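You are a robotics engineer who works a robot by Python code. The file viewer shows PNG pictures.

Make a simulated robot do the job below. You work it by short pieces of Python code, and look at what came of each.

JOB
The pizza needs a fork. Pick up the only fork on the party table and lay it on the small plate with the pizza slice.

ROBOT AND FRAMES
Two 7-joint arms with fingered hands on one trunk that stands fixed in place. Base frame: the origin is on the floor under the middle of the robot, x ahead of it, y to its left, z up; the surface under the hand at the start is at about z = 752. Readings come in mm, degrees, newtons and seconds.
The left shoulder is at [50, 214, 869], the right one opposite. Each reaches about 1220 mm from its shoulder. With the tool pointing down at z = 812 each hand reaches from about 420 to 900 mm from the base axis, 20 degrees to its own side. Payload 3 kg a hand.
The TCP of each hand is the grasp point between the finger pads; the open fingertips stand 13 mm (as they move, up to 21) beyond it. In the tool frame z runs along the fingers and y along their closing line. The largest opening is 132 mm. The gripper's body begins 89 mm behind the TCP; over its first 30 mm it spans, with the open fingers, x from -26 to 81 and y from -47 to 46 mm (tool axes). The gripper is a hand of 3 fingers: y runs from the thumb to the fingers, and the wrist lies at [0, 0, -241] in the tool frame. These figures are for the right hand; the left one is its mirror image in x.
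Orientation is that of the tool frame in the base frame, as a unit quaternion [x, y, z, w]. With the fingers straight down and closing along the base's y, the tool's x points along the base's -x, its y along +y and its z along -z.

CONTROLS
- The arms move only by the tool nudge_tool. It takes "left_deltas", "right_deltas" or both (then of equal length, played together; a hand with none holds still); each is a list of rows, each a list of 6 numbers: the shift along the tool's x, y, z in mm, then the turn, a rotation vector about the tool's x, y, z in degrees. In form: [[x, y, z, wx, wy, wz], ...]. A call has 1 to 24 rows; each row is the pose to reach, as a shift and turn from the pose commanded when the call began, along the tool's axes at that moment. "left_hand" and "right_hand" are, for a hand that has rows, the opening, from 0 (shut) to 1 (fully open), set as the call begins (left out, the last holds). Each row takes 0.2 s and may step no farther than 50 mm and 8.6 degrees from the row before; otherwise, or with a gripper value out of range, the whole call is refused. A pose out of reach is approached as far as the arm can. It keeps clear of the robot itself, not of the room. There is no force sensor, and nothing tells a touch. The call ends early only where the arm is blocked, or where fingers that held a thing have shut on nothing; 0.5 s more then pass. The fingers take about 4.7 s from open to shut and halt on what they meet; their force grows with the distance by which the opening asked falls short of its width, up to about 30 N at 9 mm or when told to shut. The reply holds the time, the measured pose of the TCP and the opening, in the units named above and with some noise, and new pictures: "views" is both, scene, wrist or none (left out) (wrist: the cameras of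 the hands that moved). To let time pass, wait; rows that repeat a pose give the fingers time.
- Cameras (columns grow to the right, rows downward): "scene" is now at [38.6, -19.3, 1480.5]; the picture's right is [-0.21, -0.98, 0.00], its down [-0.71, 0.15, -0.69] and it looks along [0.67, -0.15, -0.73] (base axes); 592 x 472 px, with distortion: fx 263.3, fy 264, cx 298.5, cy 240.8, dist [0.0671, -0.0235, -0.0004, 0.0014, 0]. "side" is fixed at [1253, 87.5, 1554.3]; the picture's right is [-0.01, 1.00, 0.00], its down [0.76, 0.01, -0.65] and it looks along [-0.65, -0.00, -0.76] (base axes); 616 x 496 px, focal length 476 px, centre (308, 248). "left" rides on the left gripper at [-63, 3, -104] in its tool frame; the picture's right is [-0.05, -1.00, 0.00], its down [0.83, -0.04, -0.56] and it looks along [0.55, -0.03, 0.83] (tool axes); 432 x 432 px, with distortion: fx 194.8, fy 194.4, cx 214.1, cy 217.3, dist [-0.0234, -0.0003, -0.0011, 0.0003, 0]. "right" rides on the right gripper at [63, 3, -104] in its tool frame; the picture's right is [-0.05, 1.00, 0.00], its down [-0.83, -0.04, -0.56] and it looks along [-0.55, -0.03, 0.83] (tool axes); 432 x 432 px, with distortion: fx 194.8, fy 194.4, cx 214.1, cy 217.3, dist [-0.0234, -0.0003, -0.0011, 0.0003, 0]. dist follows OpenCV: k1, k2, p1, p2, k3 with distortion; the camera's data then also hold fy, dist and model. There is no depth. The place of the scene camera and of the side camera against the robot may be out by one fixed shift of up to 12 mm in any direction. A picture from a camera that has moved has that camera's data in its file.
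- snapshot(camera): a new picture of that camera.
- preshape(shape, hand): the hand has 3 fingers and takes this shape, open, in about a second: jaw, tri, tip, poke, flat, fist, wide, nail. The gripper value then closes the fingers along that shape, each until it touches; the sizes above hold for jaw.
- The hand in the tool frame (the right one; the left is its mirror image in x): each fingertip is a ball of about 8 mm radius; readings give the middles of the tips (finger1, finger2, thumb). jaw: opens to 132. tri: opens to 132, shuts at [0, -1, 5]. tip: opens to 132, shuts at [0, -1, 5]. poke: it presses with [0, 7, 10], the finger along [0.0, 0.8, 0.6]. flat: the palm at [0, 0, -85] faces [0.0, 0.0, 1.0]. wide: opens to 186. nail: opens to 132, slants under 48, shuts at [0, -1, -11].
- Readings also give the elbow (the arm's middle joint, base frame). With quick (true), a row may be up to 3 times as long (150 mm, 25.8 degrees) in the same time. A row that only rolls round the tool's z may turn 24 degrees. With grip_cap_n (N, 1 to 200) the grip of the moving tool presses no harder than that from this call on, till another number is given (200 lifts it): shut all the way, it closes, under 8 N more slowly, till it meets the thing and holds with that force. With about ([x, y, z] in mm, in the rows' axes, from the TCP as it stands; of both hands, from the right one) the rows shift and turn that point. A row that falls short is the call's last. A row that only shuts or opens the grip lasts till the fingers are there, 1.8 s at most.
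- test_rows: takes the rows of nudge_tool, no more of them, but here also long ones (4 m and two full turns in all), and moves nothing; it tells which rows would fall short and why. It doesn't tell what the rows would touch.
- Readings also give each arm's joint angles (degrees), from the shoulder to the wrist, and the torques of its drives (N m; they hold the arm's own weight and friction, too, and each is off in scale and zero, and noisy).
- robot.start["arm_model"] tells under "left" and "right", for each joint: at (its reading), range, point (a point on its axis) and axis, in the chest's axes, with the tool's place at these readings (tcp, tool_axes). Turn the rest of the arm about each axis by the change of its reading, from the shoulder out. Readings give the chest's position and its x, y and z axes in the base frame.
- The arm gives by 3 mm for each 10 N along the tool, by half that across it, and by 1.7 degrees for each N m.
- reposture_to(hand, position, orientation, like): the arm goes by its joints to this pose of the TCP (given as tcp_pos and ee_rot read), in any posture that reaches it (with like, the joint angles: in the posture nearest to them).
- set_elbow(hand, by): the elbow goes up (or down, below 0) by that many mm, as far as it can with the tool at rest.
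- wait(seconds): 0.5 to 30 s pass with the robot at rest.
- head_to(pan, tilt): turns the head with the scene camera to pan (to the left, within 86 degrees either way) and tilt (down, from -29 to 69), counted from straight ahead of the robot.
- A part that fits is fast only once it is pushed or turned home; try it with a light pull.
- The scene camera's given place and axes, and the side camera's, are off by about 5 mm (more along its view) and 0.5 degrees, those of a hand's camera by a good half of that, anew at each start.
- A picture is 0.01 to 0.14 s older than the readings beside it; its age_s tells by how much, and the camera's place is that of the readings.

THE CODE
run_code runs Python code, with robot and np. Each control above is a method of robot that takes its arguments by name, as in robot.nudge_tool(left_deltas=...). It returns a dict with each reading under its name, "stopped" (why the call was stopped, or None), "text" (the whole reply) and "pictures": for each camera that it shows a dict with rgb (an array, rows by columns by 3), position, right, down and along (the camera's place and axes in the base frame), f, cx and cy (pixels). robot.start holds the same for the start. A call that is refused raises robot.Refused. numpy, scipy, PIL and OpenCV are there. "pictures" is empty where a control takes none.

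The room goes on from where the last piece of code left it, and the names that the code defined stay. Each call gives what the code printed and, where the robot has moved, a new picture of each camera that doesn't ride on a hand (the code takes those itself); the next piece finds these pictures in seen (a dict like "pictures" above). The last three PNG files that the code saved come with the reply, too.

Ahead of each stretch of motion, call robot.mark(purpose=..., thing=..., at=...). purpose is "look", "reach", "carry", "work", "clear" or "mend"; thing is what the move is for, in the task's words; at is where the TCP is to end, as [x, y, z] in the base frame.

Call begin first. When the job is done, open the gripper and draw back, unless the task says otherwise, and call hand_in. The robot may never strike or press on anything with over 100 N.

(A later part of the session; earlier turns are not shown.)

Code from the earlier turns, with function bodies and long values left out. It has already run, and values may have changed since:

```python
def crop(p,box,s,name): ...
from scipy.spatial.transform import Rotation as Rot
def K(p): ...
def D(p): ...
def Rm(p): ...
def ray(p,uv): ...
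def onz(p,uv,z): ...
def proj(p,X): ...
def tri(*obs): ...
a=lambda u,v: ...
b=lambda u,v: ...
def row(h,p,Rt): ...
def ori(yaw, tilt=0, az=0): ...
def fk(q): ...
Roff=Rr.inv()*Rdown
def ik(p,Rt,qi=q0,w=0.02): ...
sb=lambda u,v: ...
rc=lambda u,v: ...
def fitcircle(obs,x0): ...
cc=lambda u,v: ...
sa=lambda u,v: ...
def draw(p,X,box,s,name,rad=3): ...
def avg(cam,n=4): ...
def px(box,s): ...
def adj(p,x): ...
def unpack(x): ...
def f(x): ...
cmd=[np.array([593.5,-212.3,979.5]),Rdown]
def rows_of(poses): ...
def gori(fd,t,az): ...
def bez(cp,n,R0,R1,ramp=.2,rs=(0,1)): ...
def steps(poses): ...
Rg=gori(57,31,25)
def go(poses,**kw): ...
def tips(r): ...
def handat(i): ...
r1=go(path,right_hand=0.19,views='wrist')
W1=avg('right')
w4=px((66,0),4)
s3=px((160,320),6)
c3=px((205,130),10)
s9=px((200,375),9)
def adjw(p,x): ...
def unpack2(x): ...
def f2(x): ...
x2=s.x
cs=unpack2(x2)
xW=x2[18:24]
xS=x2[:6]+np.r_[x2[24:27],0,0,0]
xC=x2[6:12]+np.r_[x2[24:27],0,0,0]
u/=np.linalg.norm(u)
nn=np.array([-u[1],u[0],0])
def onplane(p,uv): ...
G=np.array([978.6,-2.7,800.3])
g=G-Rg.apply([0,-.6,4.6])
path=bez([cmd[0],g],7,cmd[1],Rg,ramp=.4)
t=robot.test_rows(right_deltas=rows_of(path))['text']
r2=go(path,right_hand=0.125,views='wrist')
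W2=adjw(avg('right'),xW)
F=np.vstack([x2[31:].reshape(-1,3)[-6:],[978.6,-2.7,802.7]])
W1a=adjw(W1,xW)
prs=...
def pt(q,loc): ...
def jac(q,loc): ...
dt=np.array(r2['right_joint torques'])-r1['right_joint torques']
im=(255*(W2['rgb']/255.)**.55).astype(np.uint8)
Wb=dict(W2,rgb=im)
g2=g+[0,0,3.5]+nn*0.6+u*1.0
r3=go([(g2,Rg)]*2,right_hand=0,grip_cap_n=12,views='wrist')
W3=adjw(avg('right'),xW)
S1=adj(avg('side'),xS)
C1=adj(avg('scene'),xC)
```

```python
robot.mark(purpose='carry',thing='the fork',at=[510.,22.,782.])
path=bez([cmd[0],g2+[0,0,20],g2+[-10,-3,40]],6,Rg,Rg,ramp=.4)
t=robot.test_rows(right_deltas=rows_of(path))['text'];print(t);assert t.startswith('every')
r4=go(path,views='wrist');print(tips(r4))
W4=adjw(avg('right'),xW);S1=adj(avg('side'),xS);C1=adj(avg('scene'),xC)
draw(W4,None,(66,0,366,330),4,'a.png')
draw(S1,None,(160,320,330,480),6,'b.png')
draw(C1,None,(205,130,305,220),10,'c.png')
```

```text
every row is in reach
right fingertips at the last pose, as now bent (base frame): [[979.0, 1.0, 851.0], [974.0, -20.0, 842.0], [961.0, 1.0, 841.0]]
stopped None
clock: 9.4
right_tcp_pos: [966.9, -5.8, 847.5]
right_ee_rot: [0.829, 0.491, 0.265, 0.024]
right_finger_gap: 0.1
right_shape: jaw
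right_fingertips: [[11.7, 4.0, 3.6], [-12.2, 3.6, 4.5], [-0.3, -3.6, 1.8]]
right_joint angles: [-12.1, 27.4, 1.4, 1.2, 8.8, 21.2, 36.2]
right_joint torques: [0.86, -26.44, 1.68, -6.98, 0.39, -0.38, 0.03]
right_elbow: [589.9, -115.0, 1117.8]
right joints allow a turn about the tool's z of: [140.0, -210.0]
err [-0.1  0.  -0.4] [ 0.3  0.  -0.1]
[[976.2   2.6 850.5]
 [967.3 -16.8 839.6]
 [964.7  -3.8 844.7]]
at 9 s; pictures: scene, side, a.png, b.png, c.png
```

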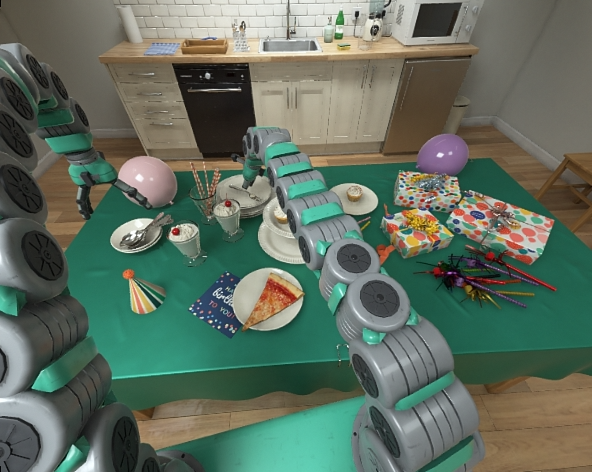

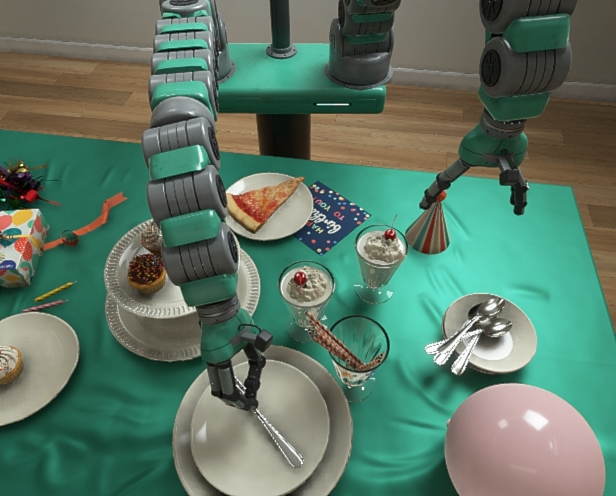

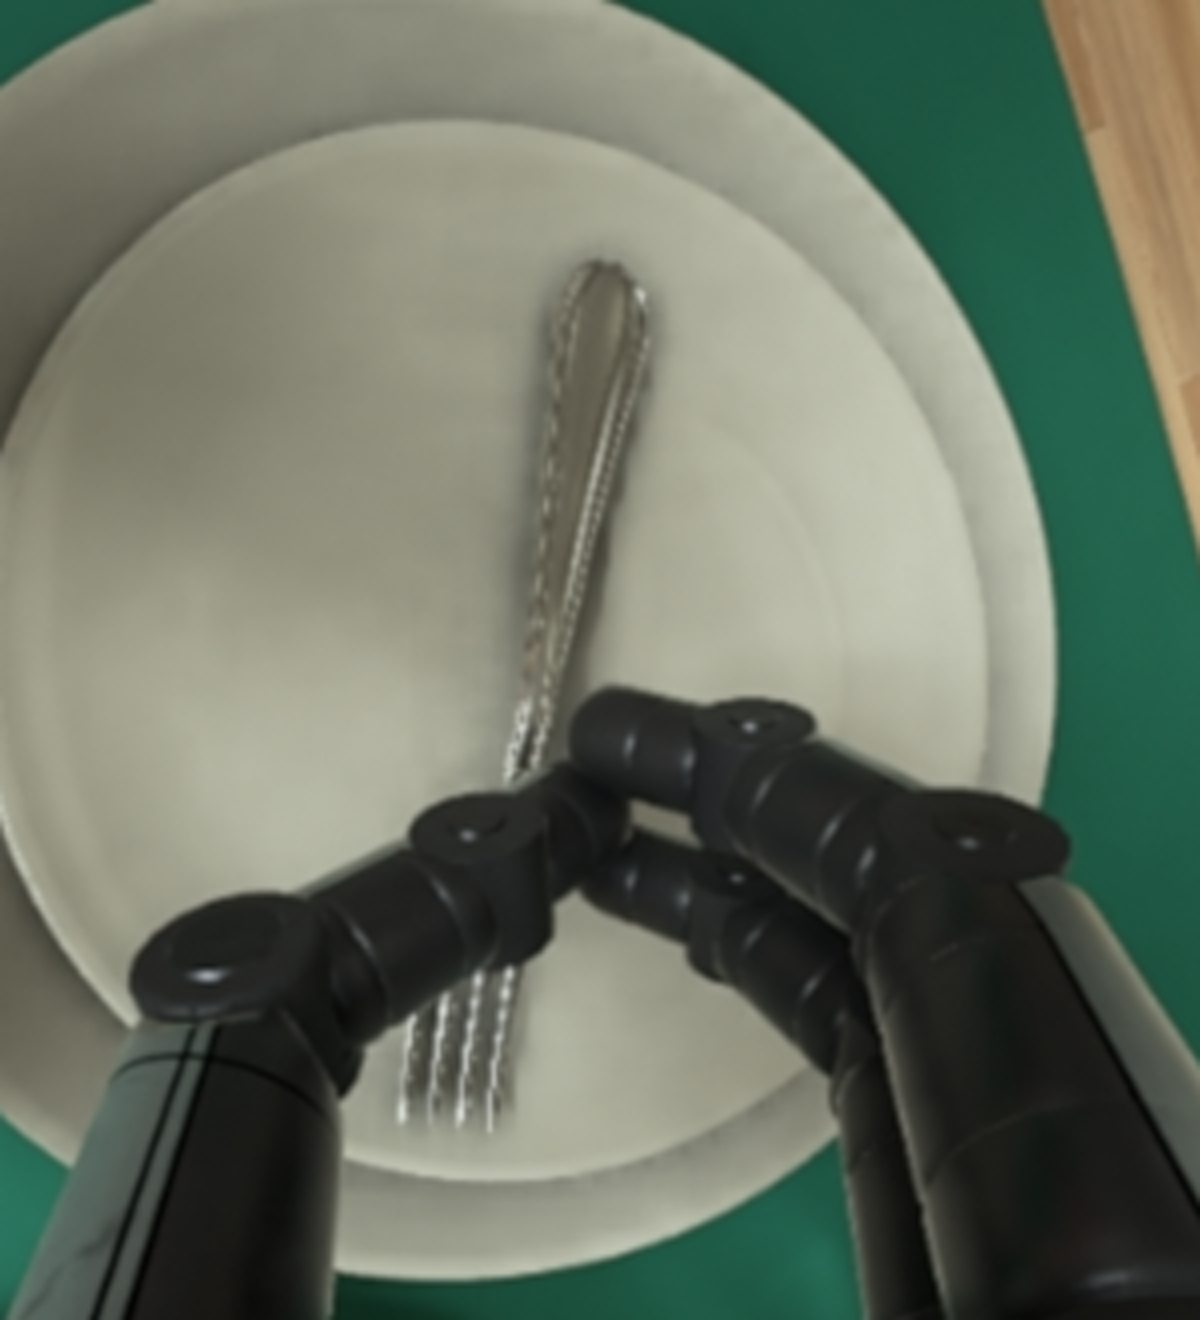

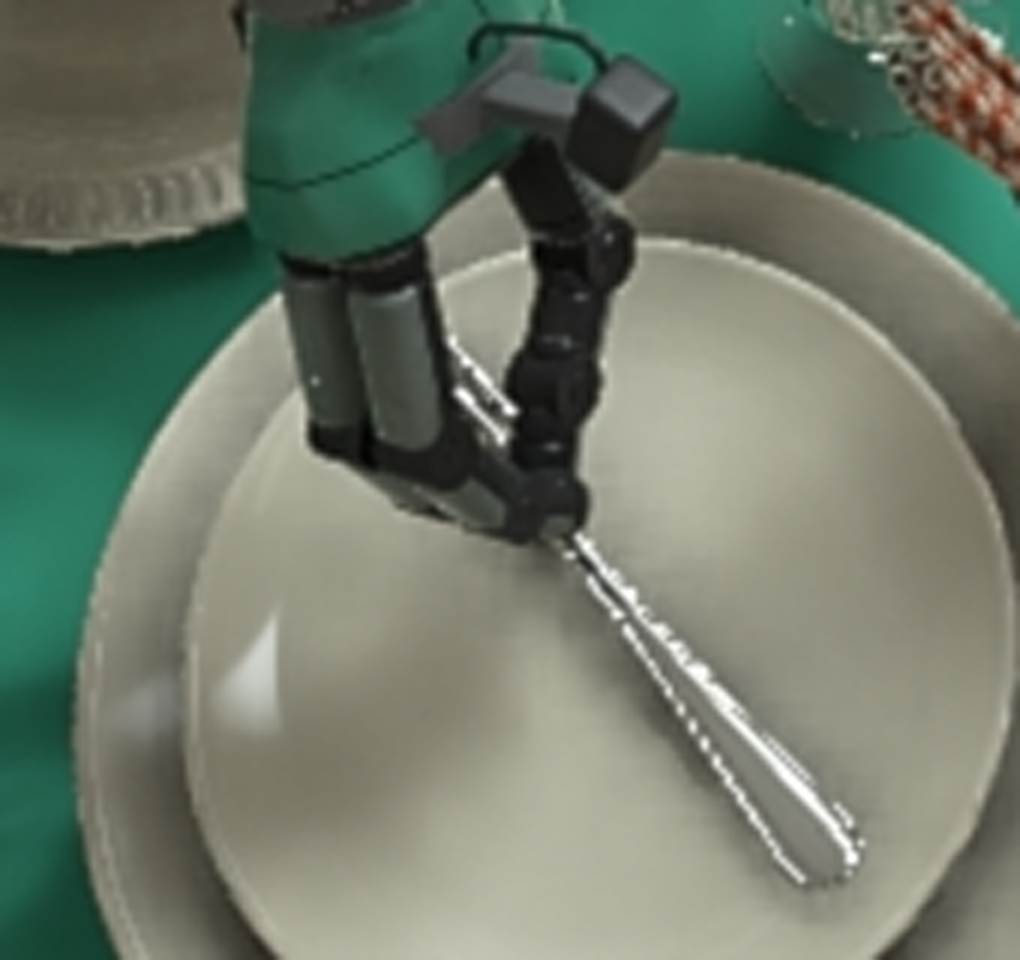

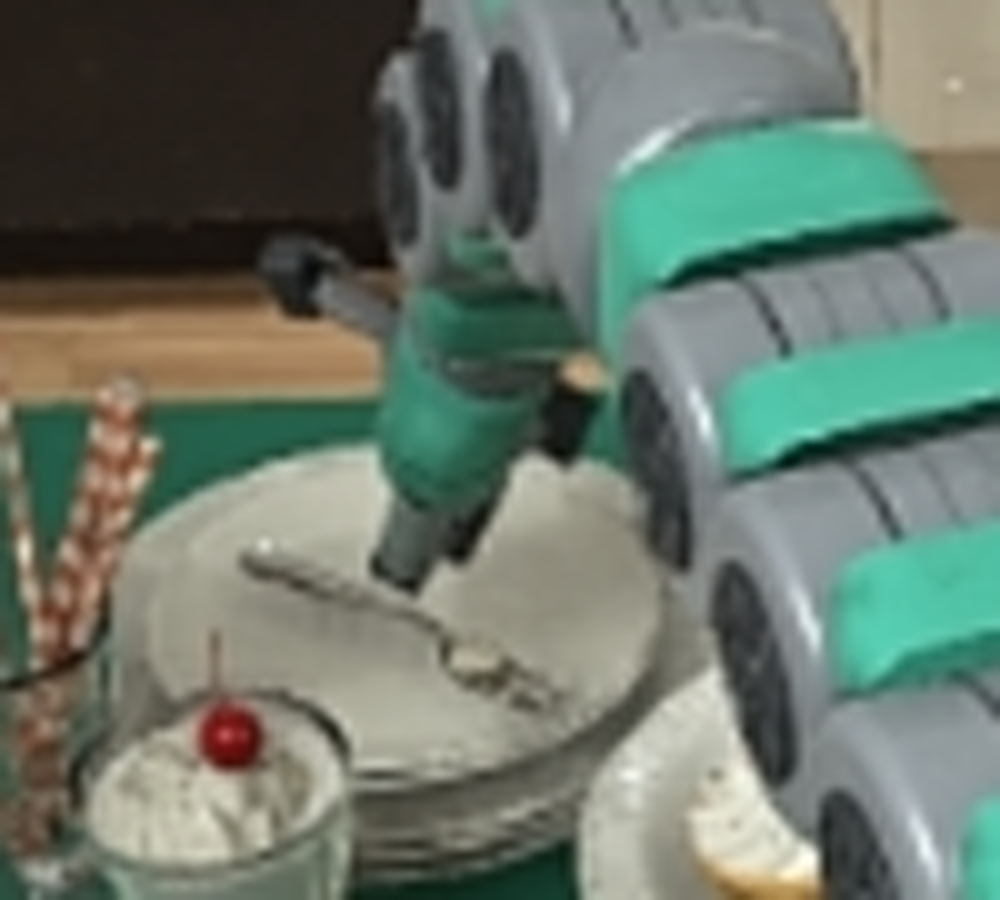

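```python
robot.mark(purpose='mend',thing='the fork',at=[965.,5.,795.])
r5=robot.preshape(shape='nail',hand='right');print(r5['text'])
W5=adjw(avg('right'),xW);S5=adj(avg('side'),xS);C5=adj(avg('scene'),xC)
draw(W5,None,(66,0,366,330),4,'a.png')
draw(S5,None,(160,320,330,480),6,'b.png')
draw(C5,None,(205,130,305,220),10,'c.png')
```

```text
clock: 10.3
left_tcp_pos: [697.1, 349.6, 995.6]
left_ee_rot: [0.0, 1.0, -0.001, 0.0]
left_finger_gap: 132.1
left_shape: jaw
left_fingertips: [[-11.9, 74.7, 5.6], [12.6, 74.2, 4.8], [0.0, -75.6, 3.6]]
left_joint angles: [10.3, 14.4, 1.1, 12.0, -1.6, 29.6, 78.2]
left_joint torques: [-0.75, -21.78, 1.57, -4.95, -0.02, 0.49, -0.1]
left_elbow: [459.5, 298.5, 1342.8]
right_tcp_pos: [966.8, -5.9, 849.4]
right_ee_rot: [0.829, 0.491, 0.265, 0.024]
right_finger_gap: 124.1
right_shape: nail
right_fingertips: [[12.4, 67.2, 7.0], [-12.3, 66.5, 7.3], [-0.3, -71.0, 6.0]]
right_joint angles: [-12.1, 27.4, 1.4, 1.2, 8.7, 21.2, 36.2]
right_joint torques: [0.74, -26.2, 2.3, -6.16, 0.43, -0.32, -0.05]
right_elbow: [589.9, -115.0, 1117.8]
chest position: [-0.5, -0.3, 953.2]
chest axes: [[1.0, 0.0, 0.0], [0.0, 1.0, 0.0], [0.0, 0.0, 1.0]]
head pan, tilt: [-12.3, 46.5]
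at 11 s; pictures: scene, side, a.png, b.png, c.png
```

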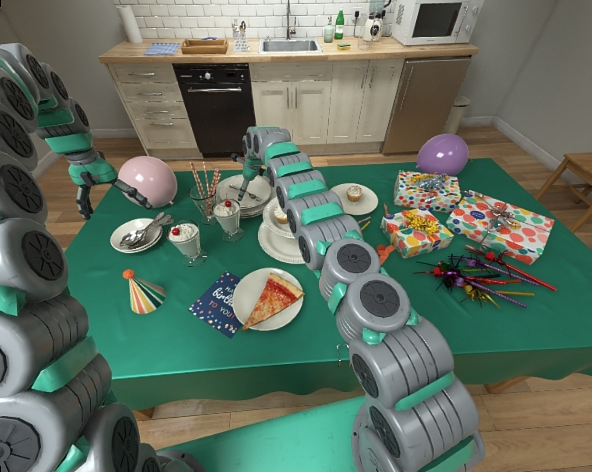

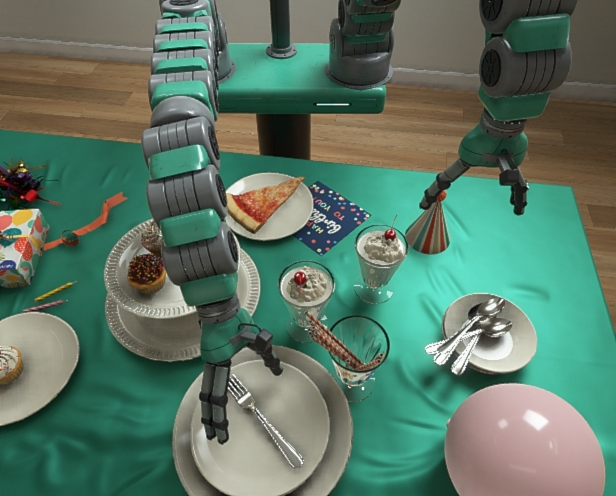

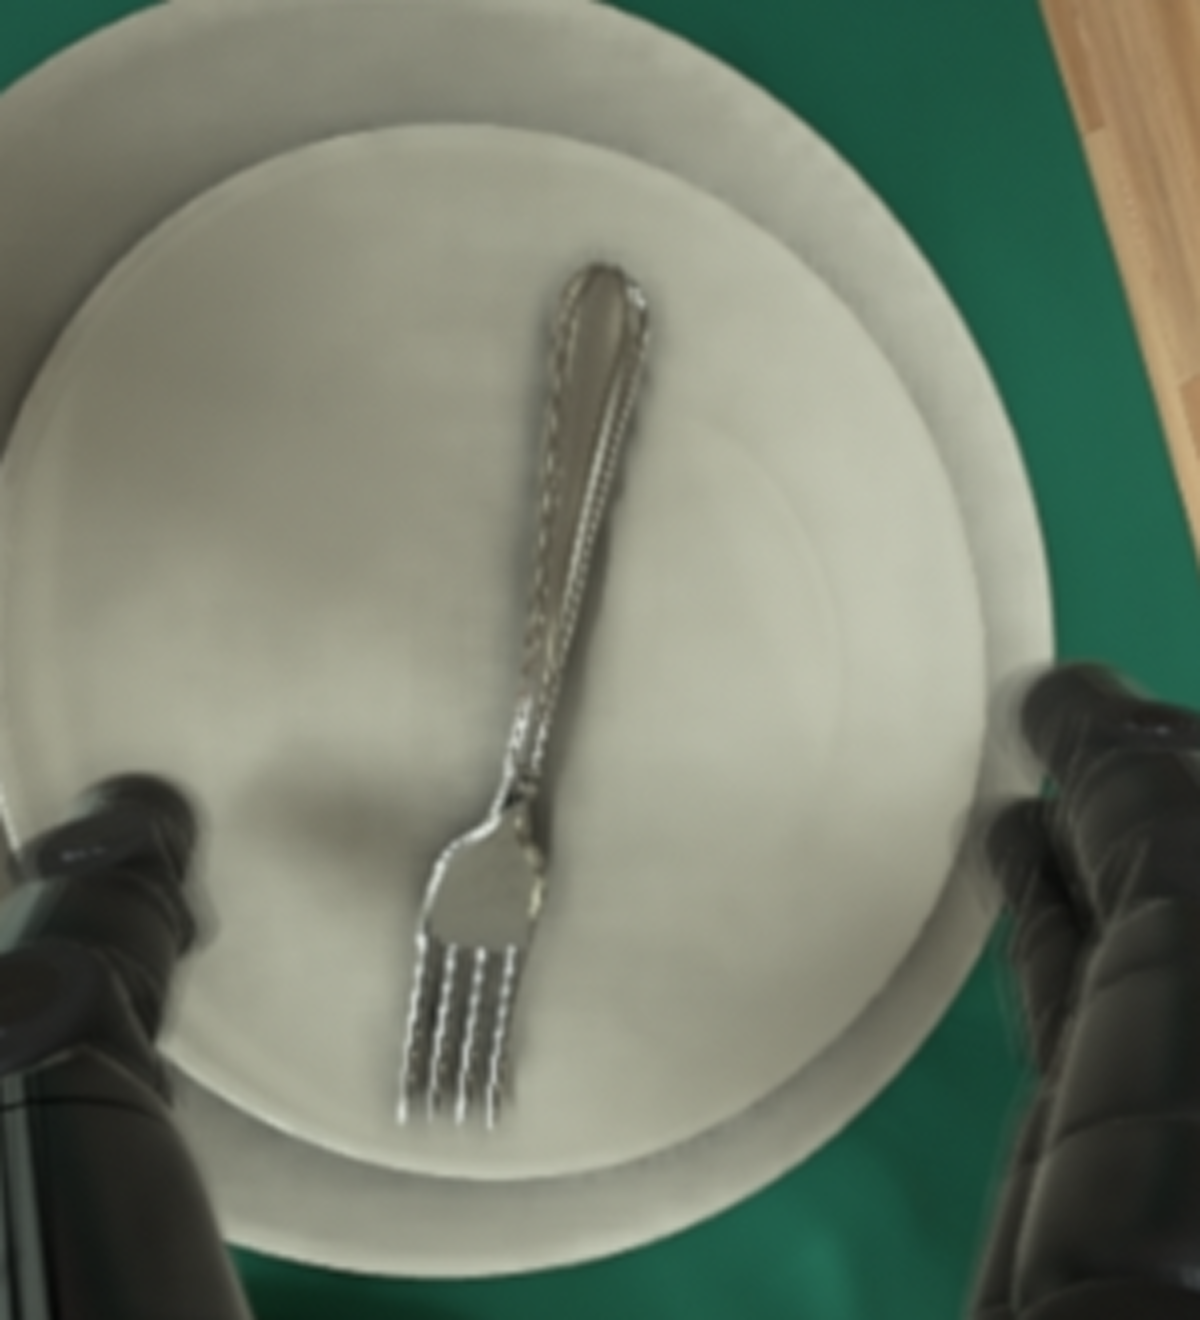

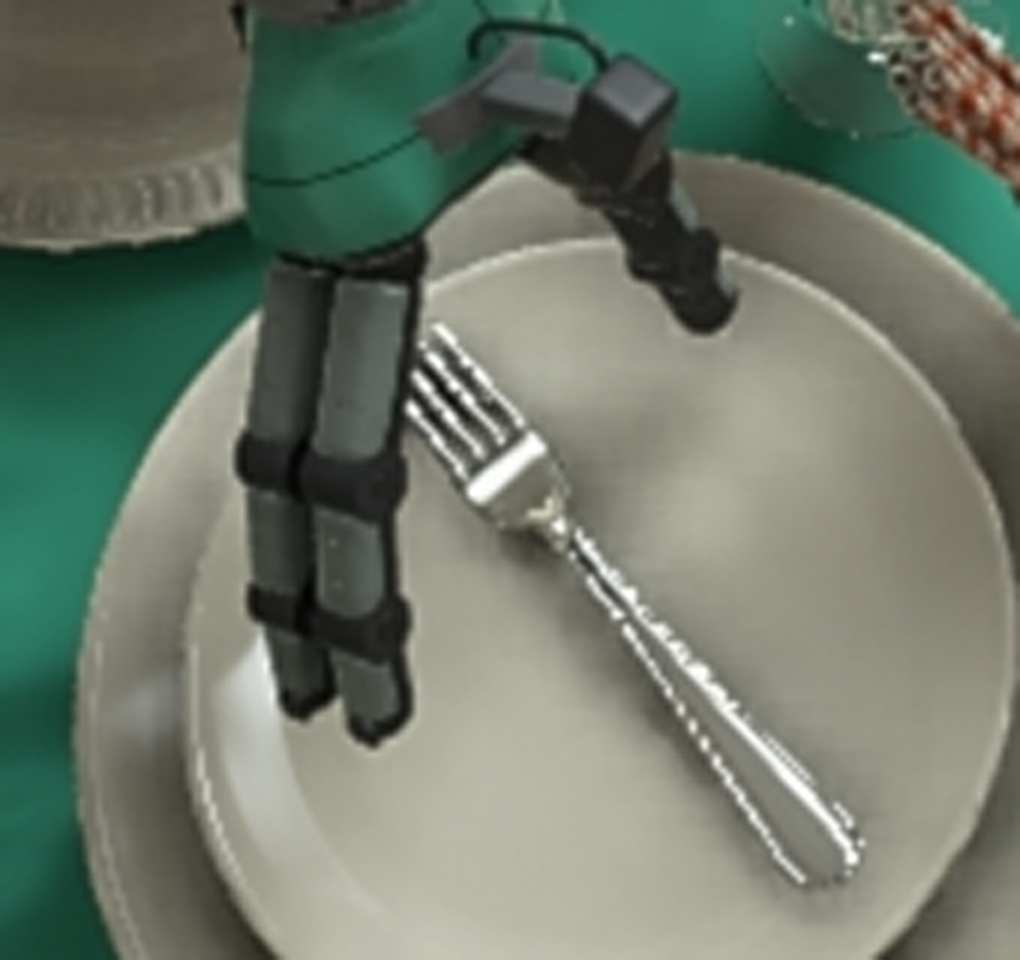

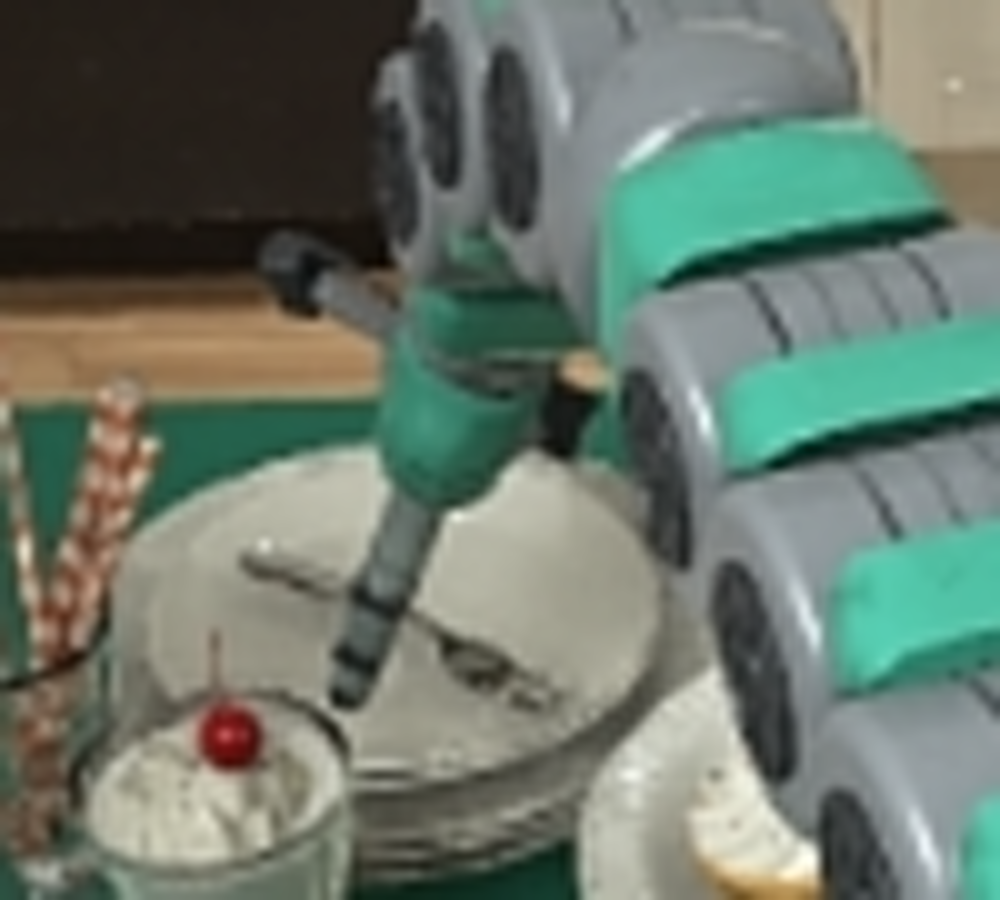

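```python
E=tri((W5,w4(604,263)),(S5,s3(840,880)),(C5,c3(241,557)));print('end',E)
Tn=tri((W5,w4(400,1126)),(S5,s3(436,323)));print('tineL',Tn)
Rg_=tri((W5,w4(523,781)),(S5,s3(567,543)));print('ring',Rg_)
print('root',tri((W5,w4(466,945)),(S5,s3(496,457))))
print(onz(W5,w4(523,781),803),onz(S5,s3(567,543),803),onz(W5,w4(446,1129),799),onz(W5,w4(604,263),795))
A=onz(W5,w4(446,1129),799);B=onz(W5,w4(604,263),795);u=(B-A);u[2]=0;fd=np.degrees(np.arctan2(u[1],u[0]));print(np.linalg.norm(u),fd);u/=np.linalg.norm(u);nn=np.array([-u[1],u[0],0])
def pr(fd,pitch,roll):
    f=np.radians(fd);uu=np.array([np.cos(f),np.sin(f),0]);z=np.array([0,0,-1.]);R0=Rot.from_matrix(np.c_[uu,np.cross(z,uu),z])
    return R0*Rot.from_euler('y',pitch,degrees=True)*Rot.from_euler('x',-roll,degrees=True)
print(pr(42,20,15).as_matrix()[2]*12)
G=onz(W5,w4(523,781),803)
for roll in (0,8,14,20,25,30):
    for pitch in range(12,36):
        Rt=pr(fd,pitch,roll);q,e=ik(G-Rt.apply([0,0,-11])-[0,0,2],Rt,np.array(r3['right_joint angles']))
        if e<.5:
            print(roll,pitch,q,[robot.test_rows(right_deltas=rows_of([(G-pr(fd,pp,roll).apply([0,0,-11]),pr(fd,pp,roll))]))['text'][:12] for pp in(pitch-1,pitch,pitch+1)]);break
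W5=adjw(avg('right'),xW)
draw(dict(W5,rgb=(255*(W5['rgb']/255.)**.55).astype(np.uint8)),None,(40,140,400,280),4,'a.png')
draw(dict(S5,rgb=(255*(avg('side')['rgb']/255.)**.6).astype(np.uint8)),None,(190,400,250,450),16,'b.png')
```

```text
end (array([1048.7,   74.9,  793.8]), [0.8, 1.7, 1.8])
tineL (array([907.3, -41.9, 807.1]), [1.0, 1.0])
ring (array([969.2,  -0.6, 806.5]), [0.6, 0.6])
root (array([939.5, -24. , 791.5]), [0.8, 0.8])
[969.7  -1.6 803. ] [967.9  -0.4 803. ] [911.3 -53.1 799. ] [1048.9   74.7  795. ]
187.78007709024888 42.885379509411926
[  4.1   2.9 -10.9]
0 35 [-6.3 31.3  0.  -2.3 21.7 22.6 50.1] ['every row is', 'every row is', 'every row is']
8 29 [-10.2  31.1   0.   -2.6   8.8  22.9  58.3] ['every row is', 'every row is', 'every row is']
14 25 [-13.1  32.3  -0.   -4.9  -0.4  24.8  63.4] ['right hand w', 'every row is', 'every row is']
20 23 [-15.6  30.7   0.   -2.   -8.5  22.3  68.2] ['every row is', 'every row is', 'every row is']
25 21 [-17.7  30.9  -0.   -2.1 -15.4  22.4  71.9] ['every row is', 'every row is', 'every row is']
30 19 [-19.8  32.   -0.   -3.5 -21.8  23.4  74.4] ['right hand w', 'every row is', 'every row is']
at 11 s; pictures: scene, side, a.png, b.png
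```

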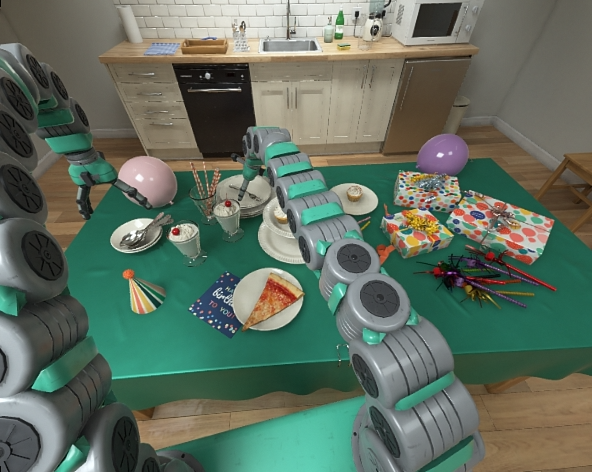

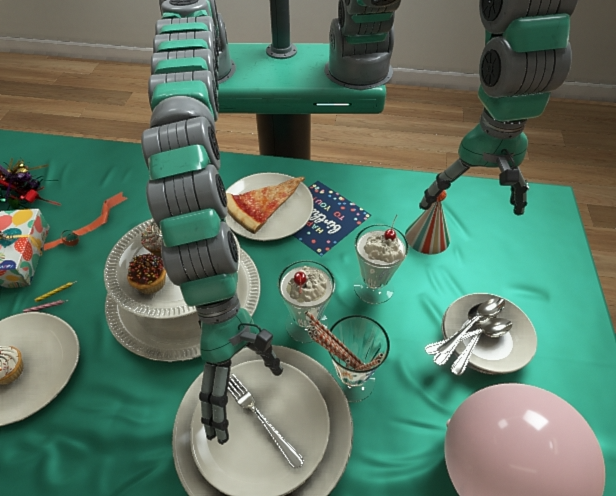

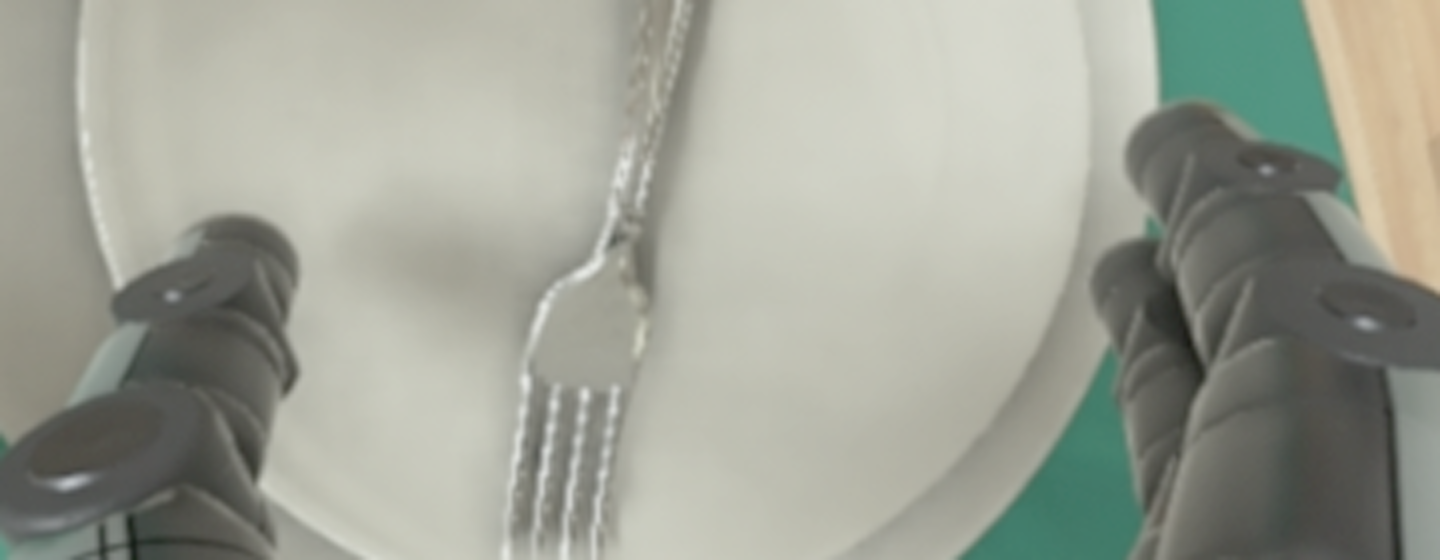

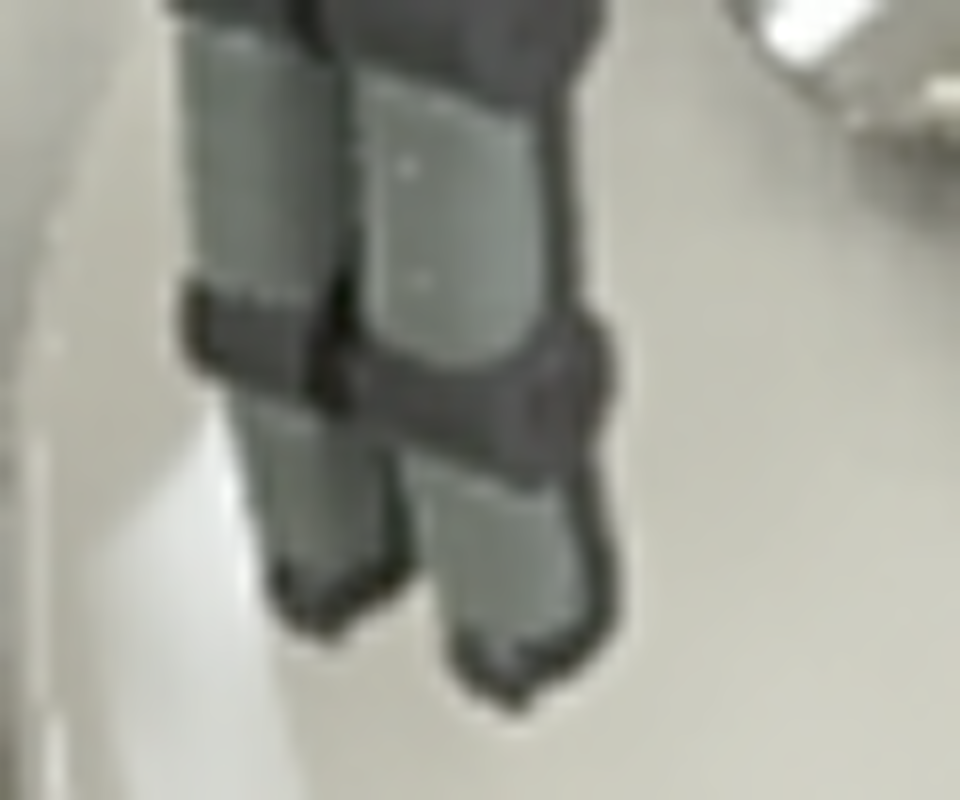

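```python
Rg=pr(fd,22.5,19);zg=Rg.apply([0,0,1])
G=np.array([969.0,-1.0,803.])
g=G-Rg.apply([0,-.6,-11])
hov=g-32*zg
path=bez([cmd[0],hov],18,cmd[1],Rg,ramp=.3)
t=robot.test_rows(right_deltas=rows_of(path+[(g,Rg)]))['text'];print(t,hov);assert t.startswith('every')
robot.mark(purpose='mend',thing='the fork',at=list(map(float,g)))
r6=go(path,right_hand=0.135,views='wrist');print(tips(r6))
W6=adjw(avg('right'),xW);S6=adj(avg('side'),xS);C6=adj(avg('scene'),xC)
def gam(p,g=.6):return dict(p,rgb=(255*(p['rgb']/255.)**g).astype(np.uint8))
draw(gam(W6),np.vstack([G,tips(r6)]),(66,0,366,330),4,'a.png')
draw(gam(S6),np.vstack([G,tips(r6)]),(160,320,330,480),6,'b.png')
draw(gam(W6),None,(150,160,290,280),8,'c.png')
```

```text
every row is in reach
right fingertips at the last pose, as now bent (base frame): [[1026.0, -51.0, 816.0], [1010.0, -66.0, 806.0], [935.0, 57.0, 768.0]] [959.1  -1.6 821.5]
stopped None
clock: 14.3
right_tcp_pos: [958.8, -0.5, 822.0]
right_ee_rot: [0.913, 0.323, 0.237, 0.079]
right_finger_gap: 17.8
right_shape: nail
right_fingertips: [[12.5, 17.0, -11.2], [-12.9, 17.4, -11.3], [-0.6, -18.0, -12.0]]
right_joint angles: [-22.1, 28.0, 4.4, 1.1, -7.4, 21.1, 65.6]
right_joint torques: [1.31, -27.59, 2.31, -5.63, -0.03, -0.33, 0.02]
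right_elbow: [576.0, -56.4, 1102.5]
right joints allow a turn about the tool's z of: [110.0, -240.0]
err [-0.3  1.1  0.5] [ 0.2 -0.1  0.1]
[[971.3  -6.  841.6]
 [954.2 -22.2 832.1]
 [942.6  13.  826.9]]
at 14 s; pictures: scene, side, a.png, b.png, c.png
```

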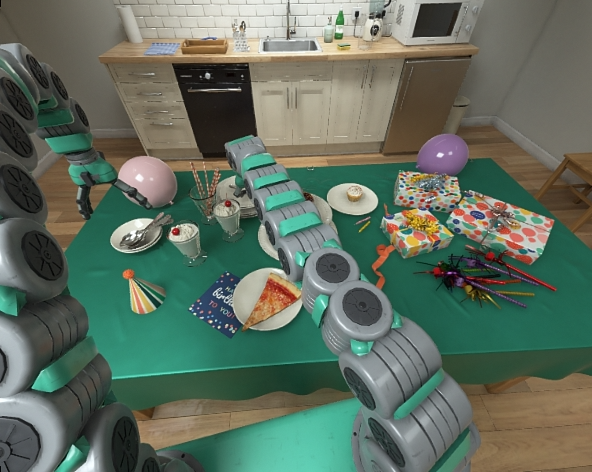

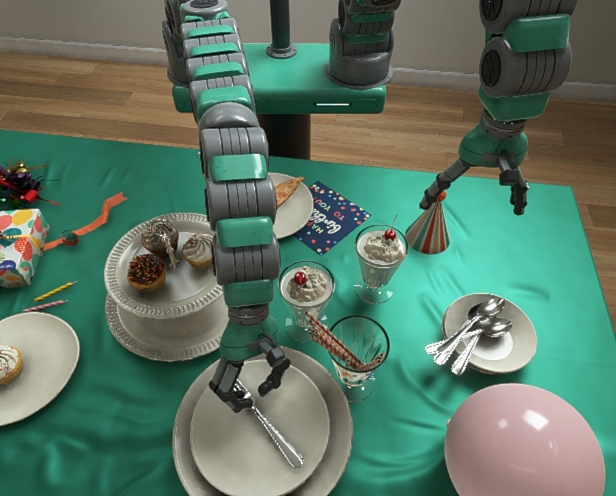

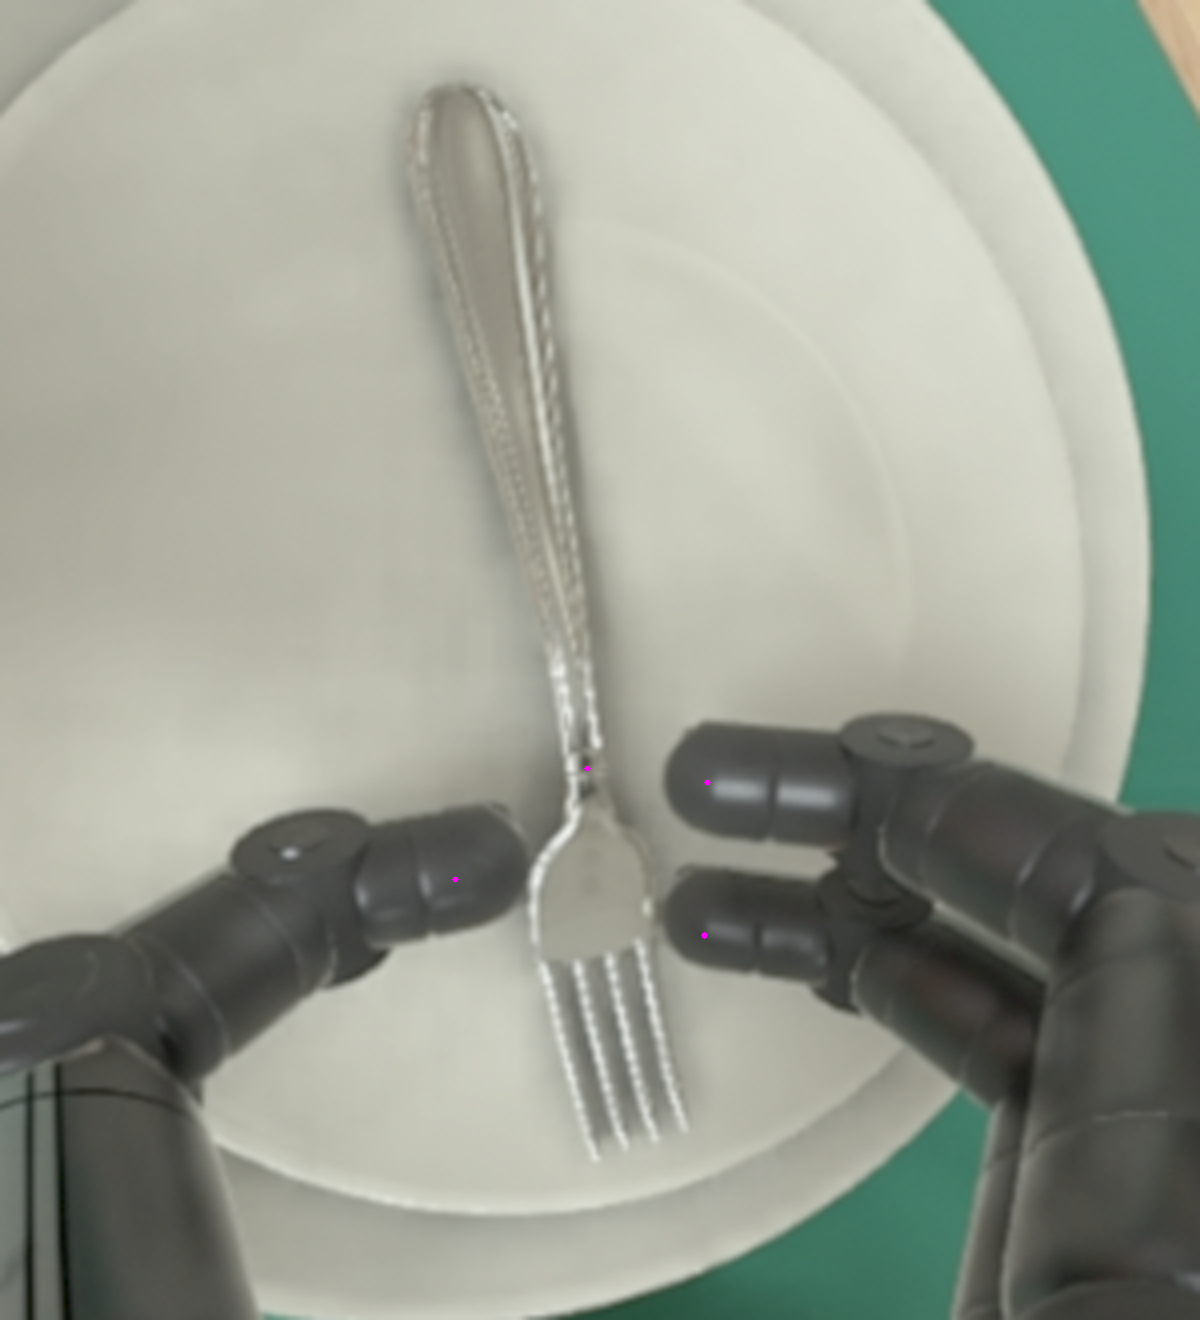

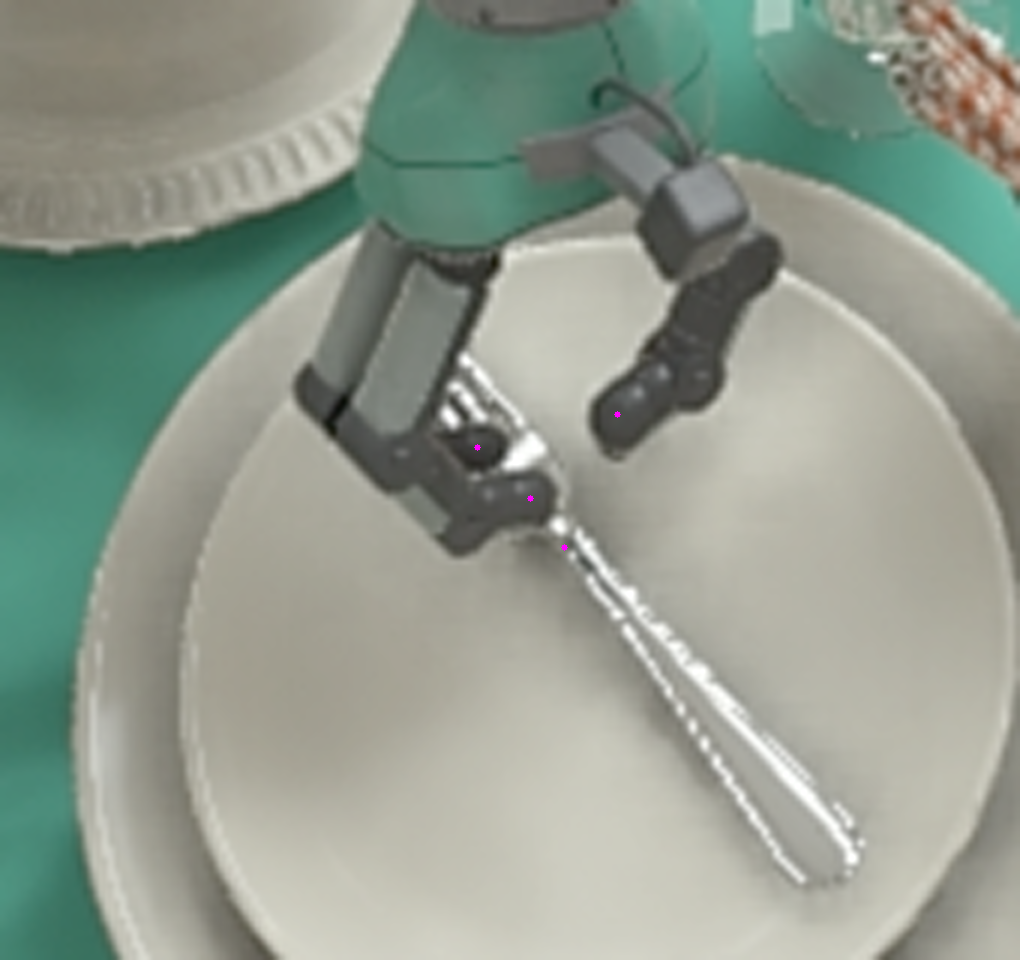

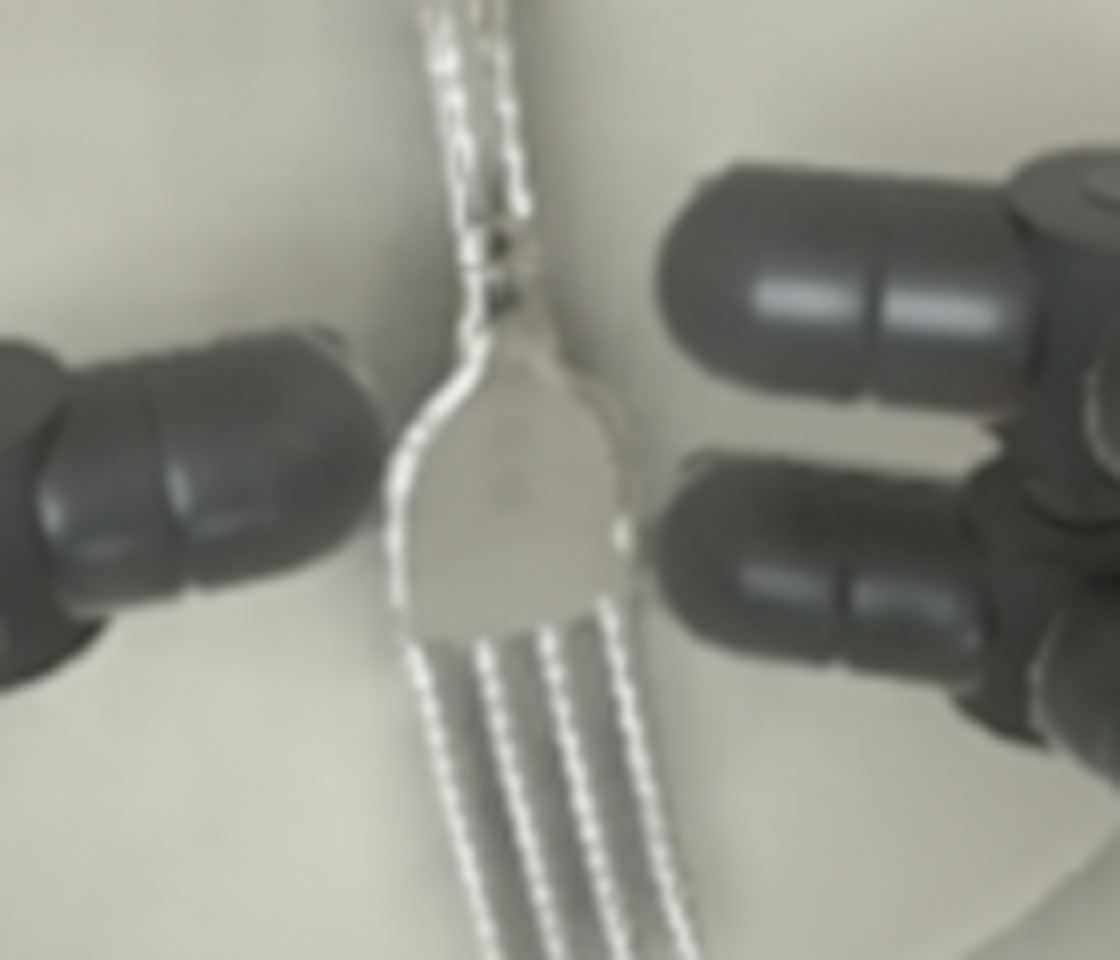

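```python
print(tri((W6,w4(586,768)),(S5,s3(567,543)),(W5,w4(523,781))),onz(W6,w4(586,768),803.5))
Rg=pr(fd+5,20.5,20);zg=Rg.apply([0,0,1])
G=np.array([969.0,-0.8,803.])
g=G-Rg.apply([0,-.6,-10.5])-u*0.5;g[2]=793.5
path=bez([cmd[0],g],5,cmd[1],Rg,ramp=.4)
t=robot.test_rows(right_deltas=rows_of(path+[(g-[0,0,3],Rg)]))['text'];print(t,g);assert t.startswith('every')
r7=go(path,views='wrist');print(tips(r7))
W7=adjw(avg('right'),xW);S7=adj(avg('side'),xS)
draw(gam(W7),np.vstack([G,tips(r7)]),(66,0,366,330),4,'a.png')
draw(gam(S7),np.vstack([G,tips(r7)]),(160,320,330,480),6,'b.png')
draw(gam(W7),None,(150,160,290,280),8,'c.png')
```

```text
(array([968.9,  -0.5, 805.6]), [0.5, 0.4, 0.9]) [968.8  -0.6 803.5]
right hand would fall short: row 5, 6 (row 5: the arm can't take that pose from this posture; short by 5.0 mm and 0.0 degrees; no clear posture reaches the last pose from here; it does with the tool turned by [13.0, 0.0, 7.0] degrees about the base axes)
right fingertips at the last pose, as now bent (base frame): [[987.0, -6.0, 810.0], [972.0, -22.0, 802.0], [957.0, 11.0, 796.0]] [974.   -1.4 793.5]
Traceback (most recent call last):
  File "code18", line 7, in <module>
    t=robot.test_rows(right_deltas=rows_of(path+[(g-[0,0,3],Rg)]))['text'];print(t,g);assert t.startswith('every')
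                                                                                             ~~~~~~~~~~~~^^^^^^^^^
AssertionError
at 14 s; pictures: scene, side
```

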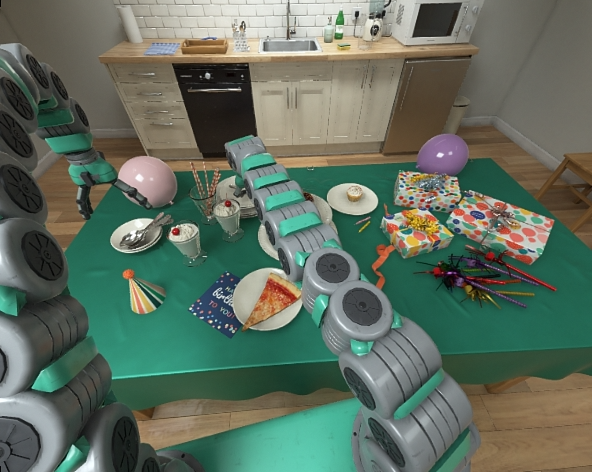

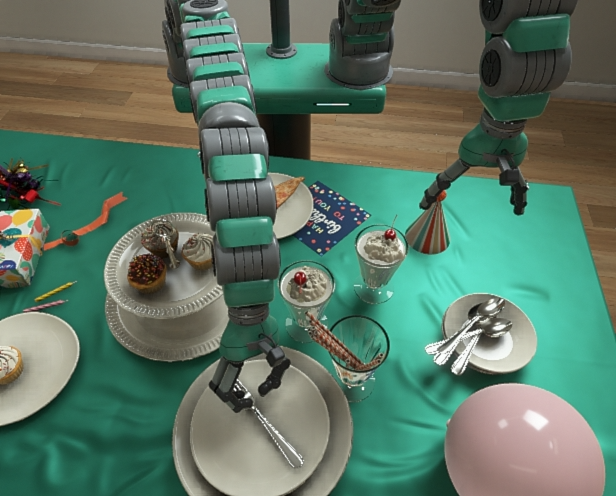

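```python
print(robot.snapshot(camera='right')['text'])
t=robot.test_rows(right_deltas=[[0]*6]);tp=np.array(t['right fingertips at the last pose, as now bent (base frame)']);print(tp,cmd[1].inv().apply(tp-cmd[0]),cmd[0])
for pitch,roll in[(21,20),(21.5,20),(22,20),(20.5,22),(21,22),(20,24)]:
    Rt=pr(fd+5,pitch,roll);print(pitch,roll,robot.test_rows(right_deltas=rows_of(bez([cmd[0],g],5,cmd[1],Rt)+[(g-[0,0,2],Rt)]))['text'])
```

```text
taken
[[971.  -7. 841.]
 [955. -23. 832.]
 [943.  12. 827.]] [[ 12.1  16.6 -11.3]
 [-12.2  17.5 -11.3]
 [ -0.2 -17.8 -12.5]] [959.1  -1.6 821.5]
21 20 every row is in reach
right fingertips at the last pose, as now bent (base frame): [[987.0, -6.0, 811.0], [972.0, -22.0, 803.0], [957.0, 11.0, 797.0]]
21.5 20 every row is in reach
right fingertips at the last pose, as now bent (base frame): [[987.0, -6.0, 811.0], [972.0, -22.0, 803.0], [957.0, 11.0, 797.0]]
22 20 every row is in reach
right fingertips at the last pose, as now bent (base frame): [[986.0, -6.0, 811.0], [972.0, -22.0, 802.0], [957.0, 11.0, 797.0]]
20.5 22 every row is in reach
right fingertips at the last pose, as now bent (base frame): [[986.0, -5.0, 812.0], [971.0, -22.0, 803.0], [957.0, 12.0, 796.0]]
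21 22 every row is in reach
right fingertips at the last pose, as now bent (base frame): [[986.0, -5.0, 812.0], [971.0, -22.0, 803.0], [957.0, 12.0, 796.0]]
20 24 every row is in reach
right fingertips at the last pose, as now bent (base frame): [[986.0, -5.0, 812.0], [971.0, -22.0, 804.0], [957.0, 12.0, 795.0]]
at 14 s; pictures: scene, side
```

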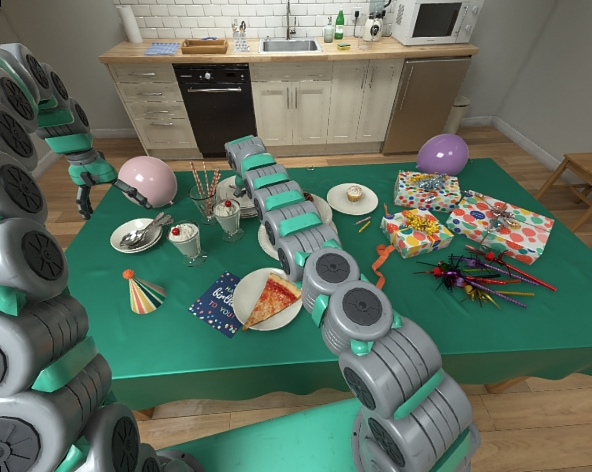

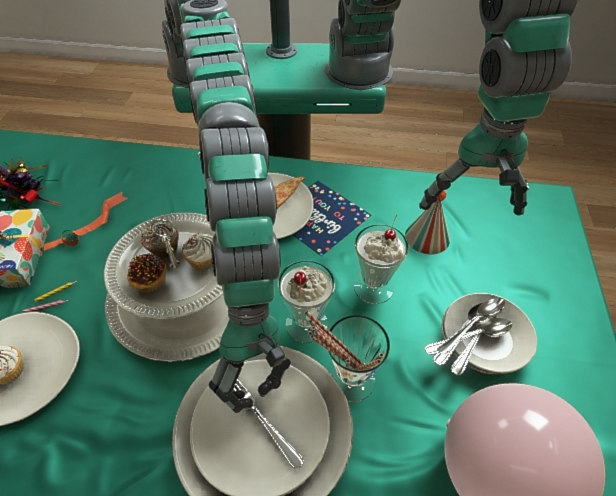

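```python
Rg=pr(fd+5,21.2,20);zg=Rg.apply([0,0,1])
path=bez([cmd[0],g],5,cmd[1],Rg,ramp=.4)
r7=go(path,views='wrist');print(tips(r7))
W7=adjw(avg('right'),xW);S7=adj(avg('side'),xS)
draw(gam(W7),np.vstack([G,tips(r7)]),(66,0,366,360),3,'a.png')
draw(gam(S7),np.vstack([G,tips(r7)]),(160,320,330,480),6,'b.png')
draw(gam(W7),None,(150,160,290,280),8,'c.png')
```

```text
stopped None
clock: 15.7
right_tcp_pos: [972.7, -0.5, 796.6]
right_ee_rot: [0.898, 0.365, 0.234, 0.081]
right_finger_gap: 17.4
right_shape: nail
right_fingertips: [[12.5, 17.0, -11.2], [-12.9, 17.4, -11.3], [-0.1, -17.2, -11.5]]
right_joint angles: [-15.7, 31.4, 0.5, -3.6, -5.9, 24.0, 61.0]
right_joint torques: [1.64, -14.36, 2.87, -0.05, -0.19, 1.63, -0.1]
right_elbow: [590.3, -67.1, 1048.3]
right joints allow a turn about the tool's z of: [60.0, -40.0]
err [-1.3  0.9  3.1] [ 0.2 -0.  -0.1]
[[985.6  -4.4 816.3]
 [970.  -22.3 807.4]
 [956.5  11.5 801.2]]
at 16 s; pictures: scene, side, a.png, b.png, c.png
```

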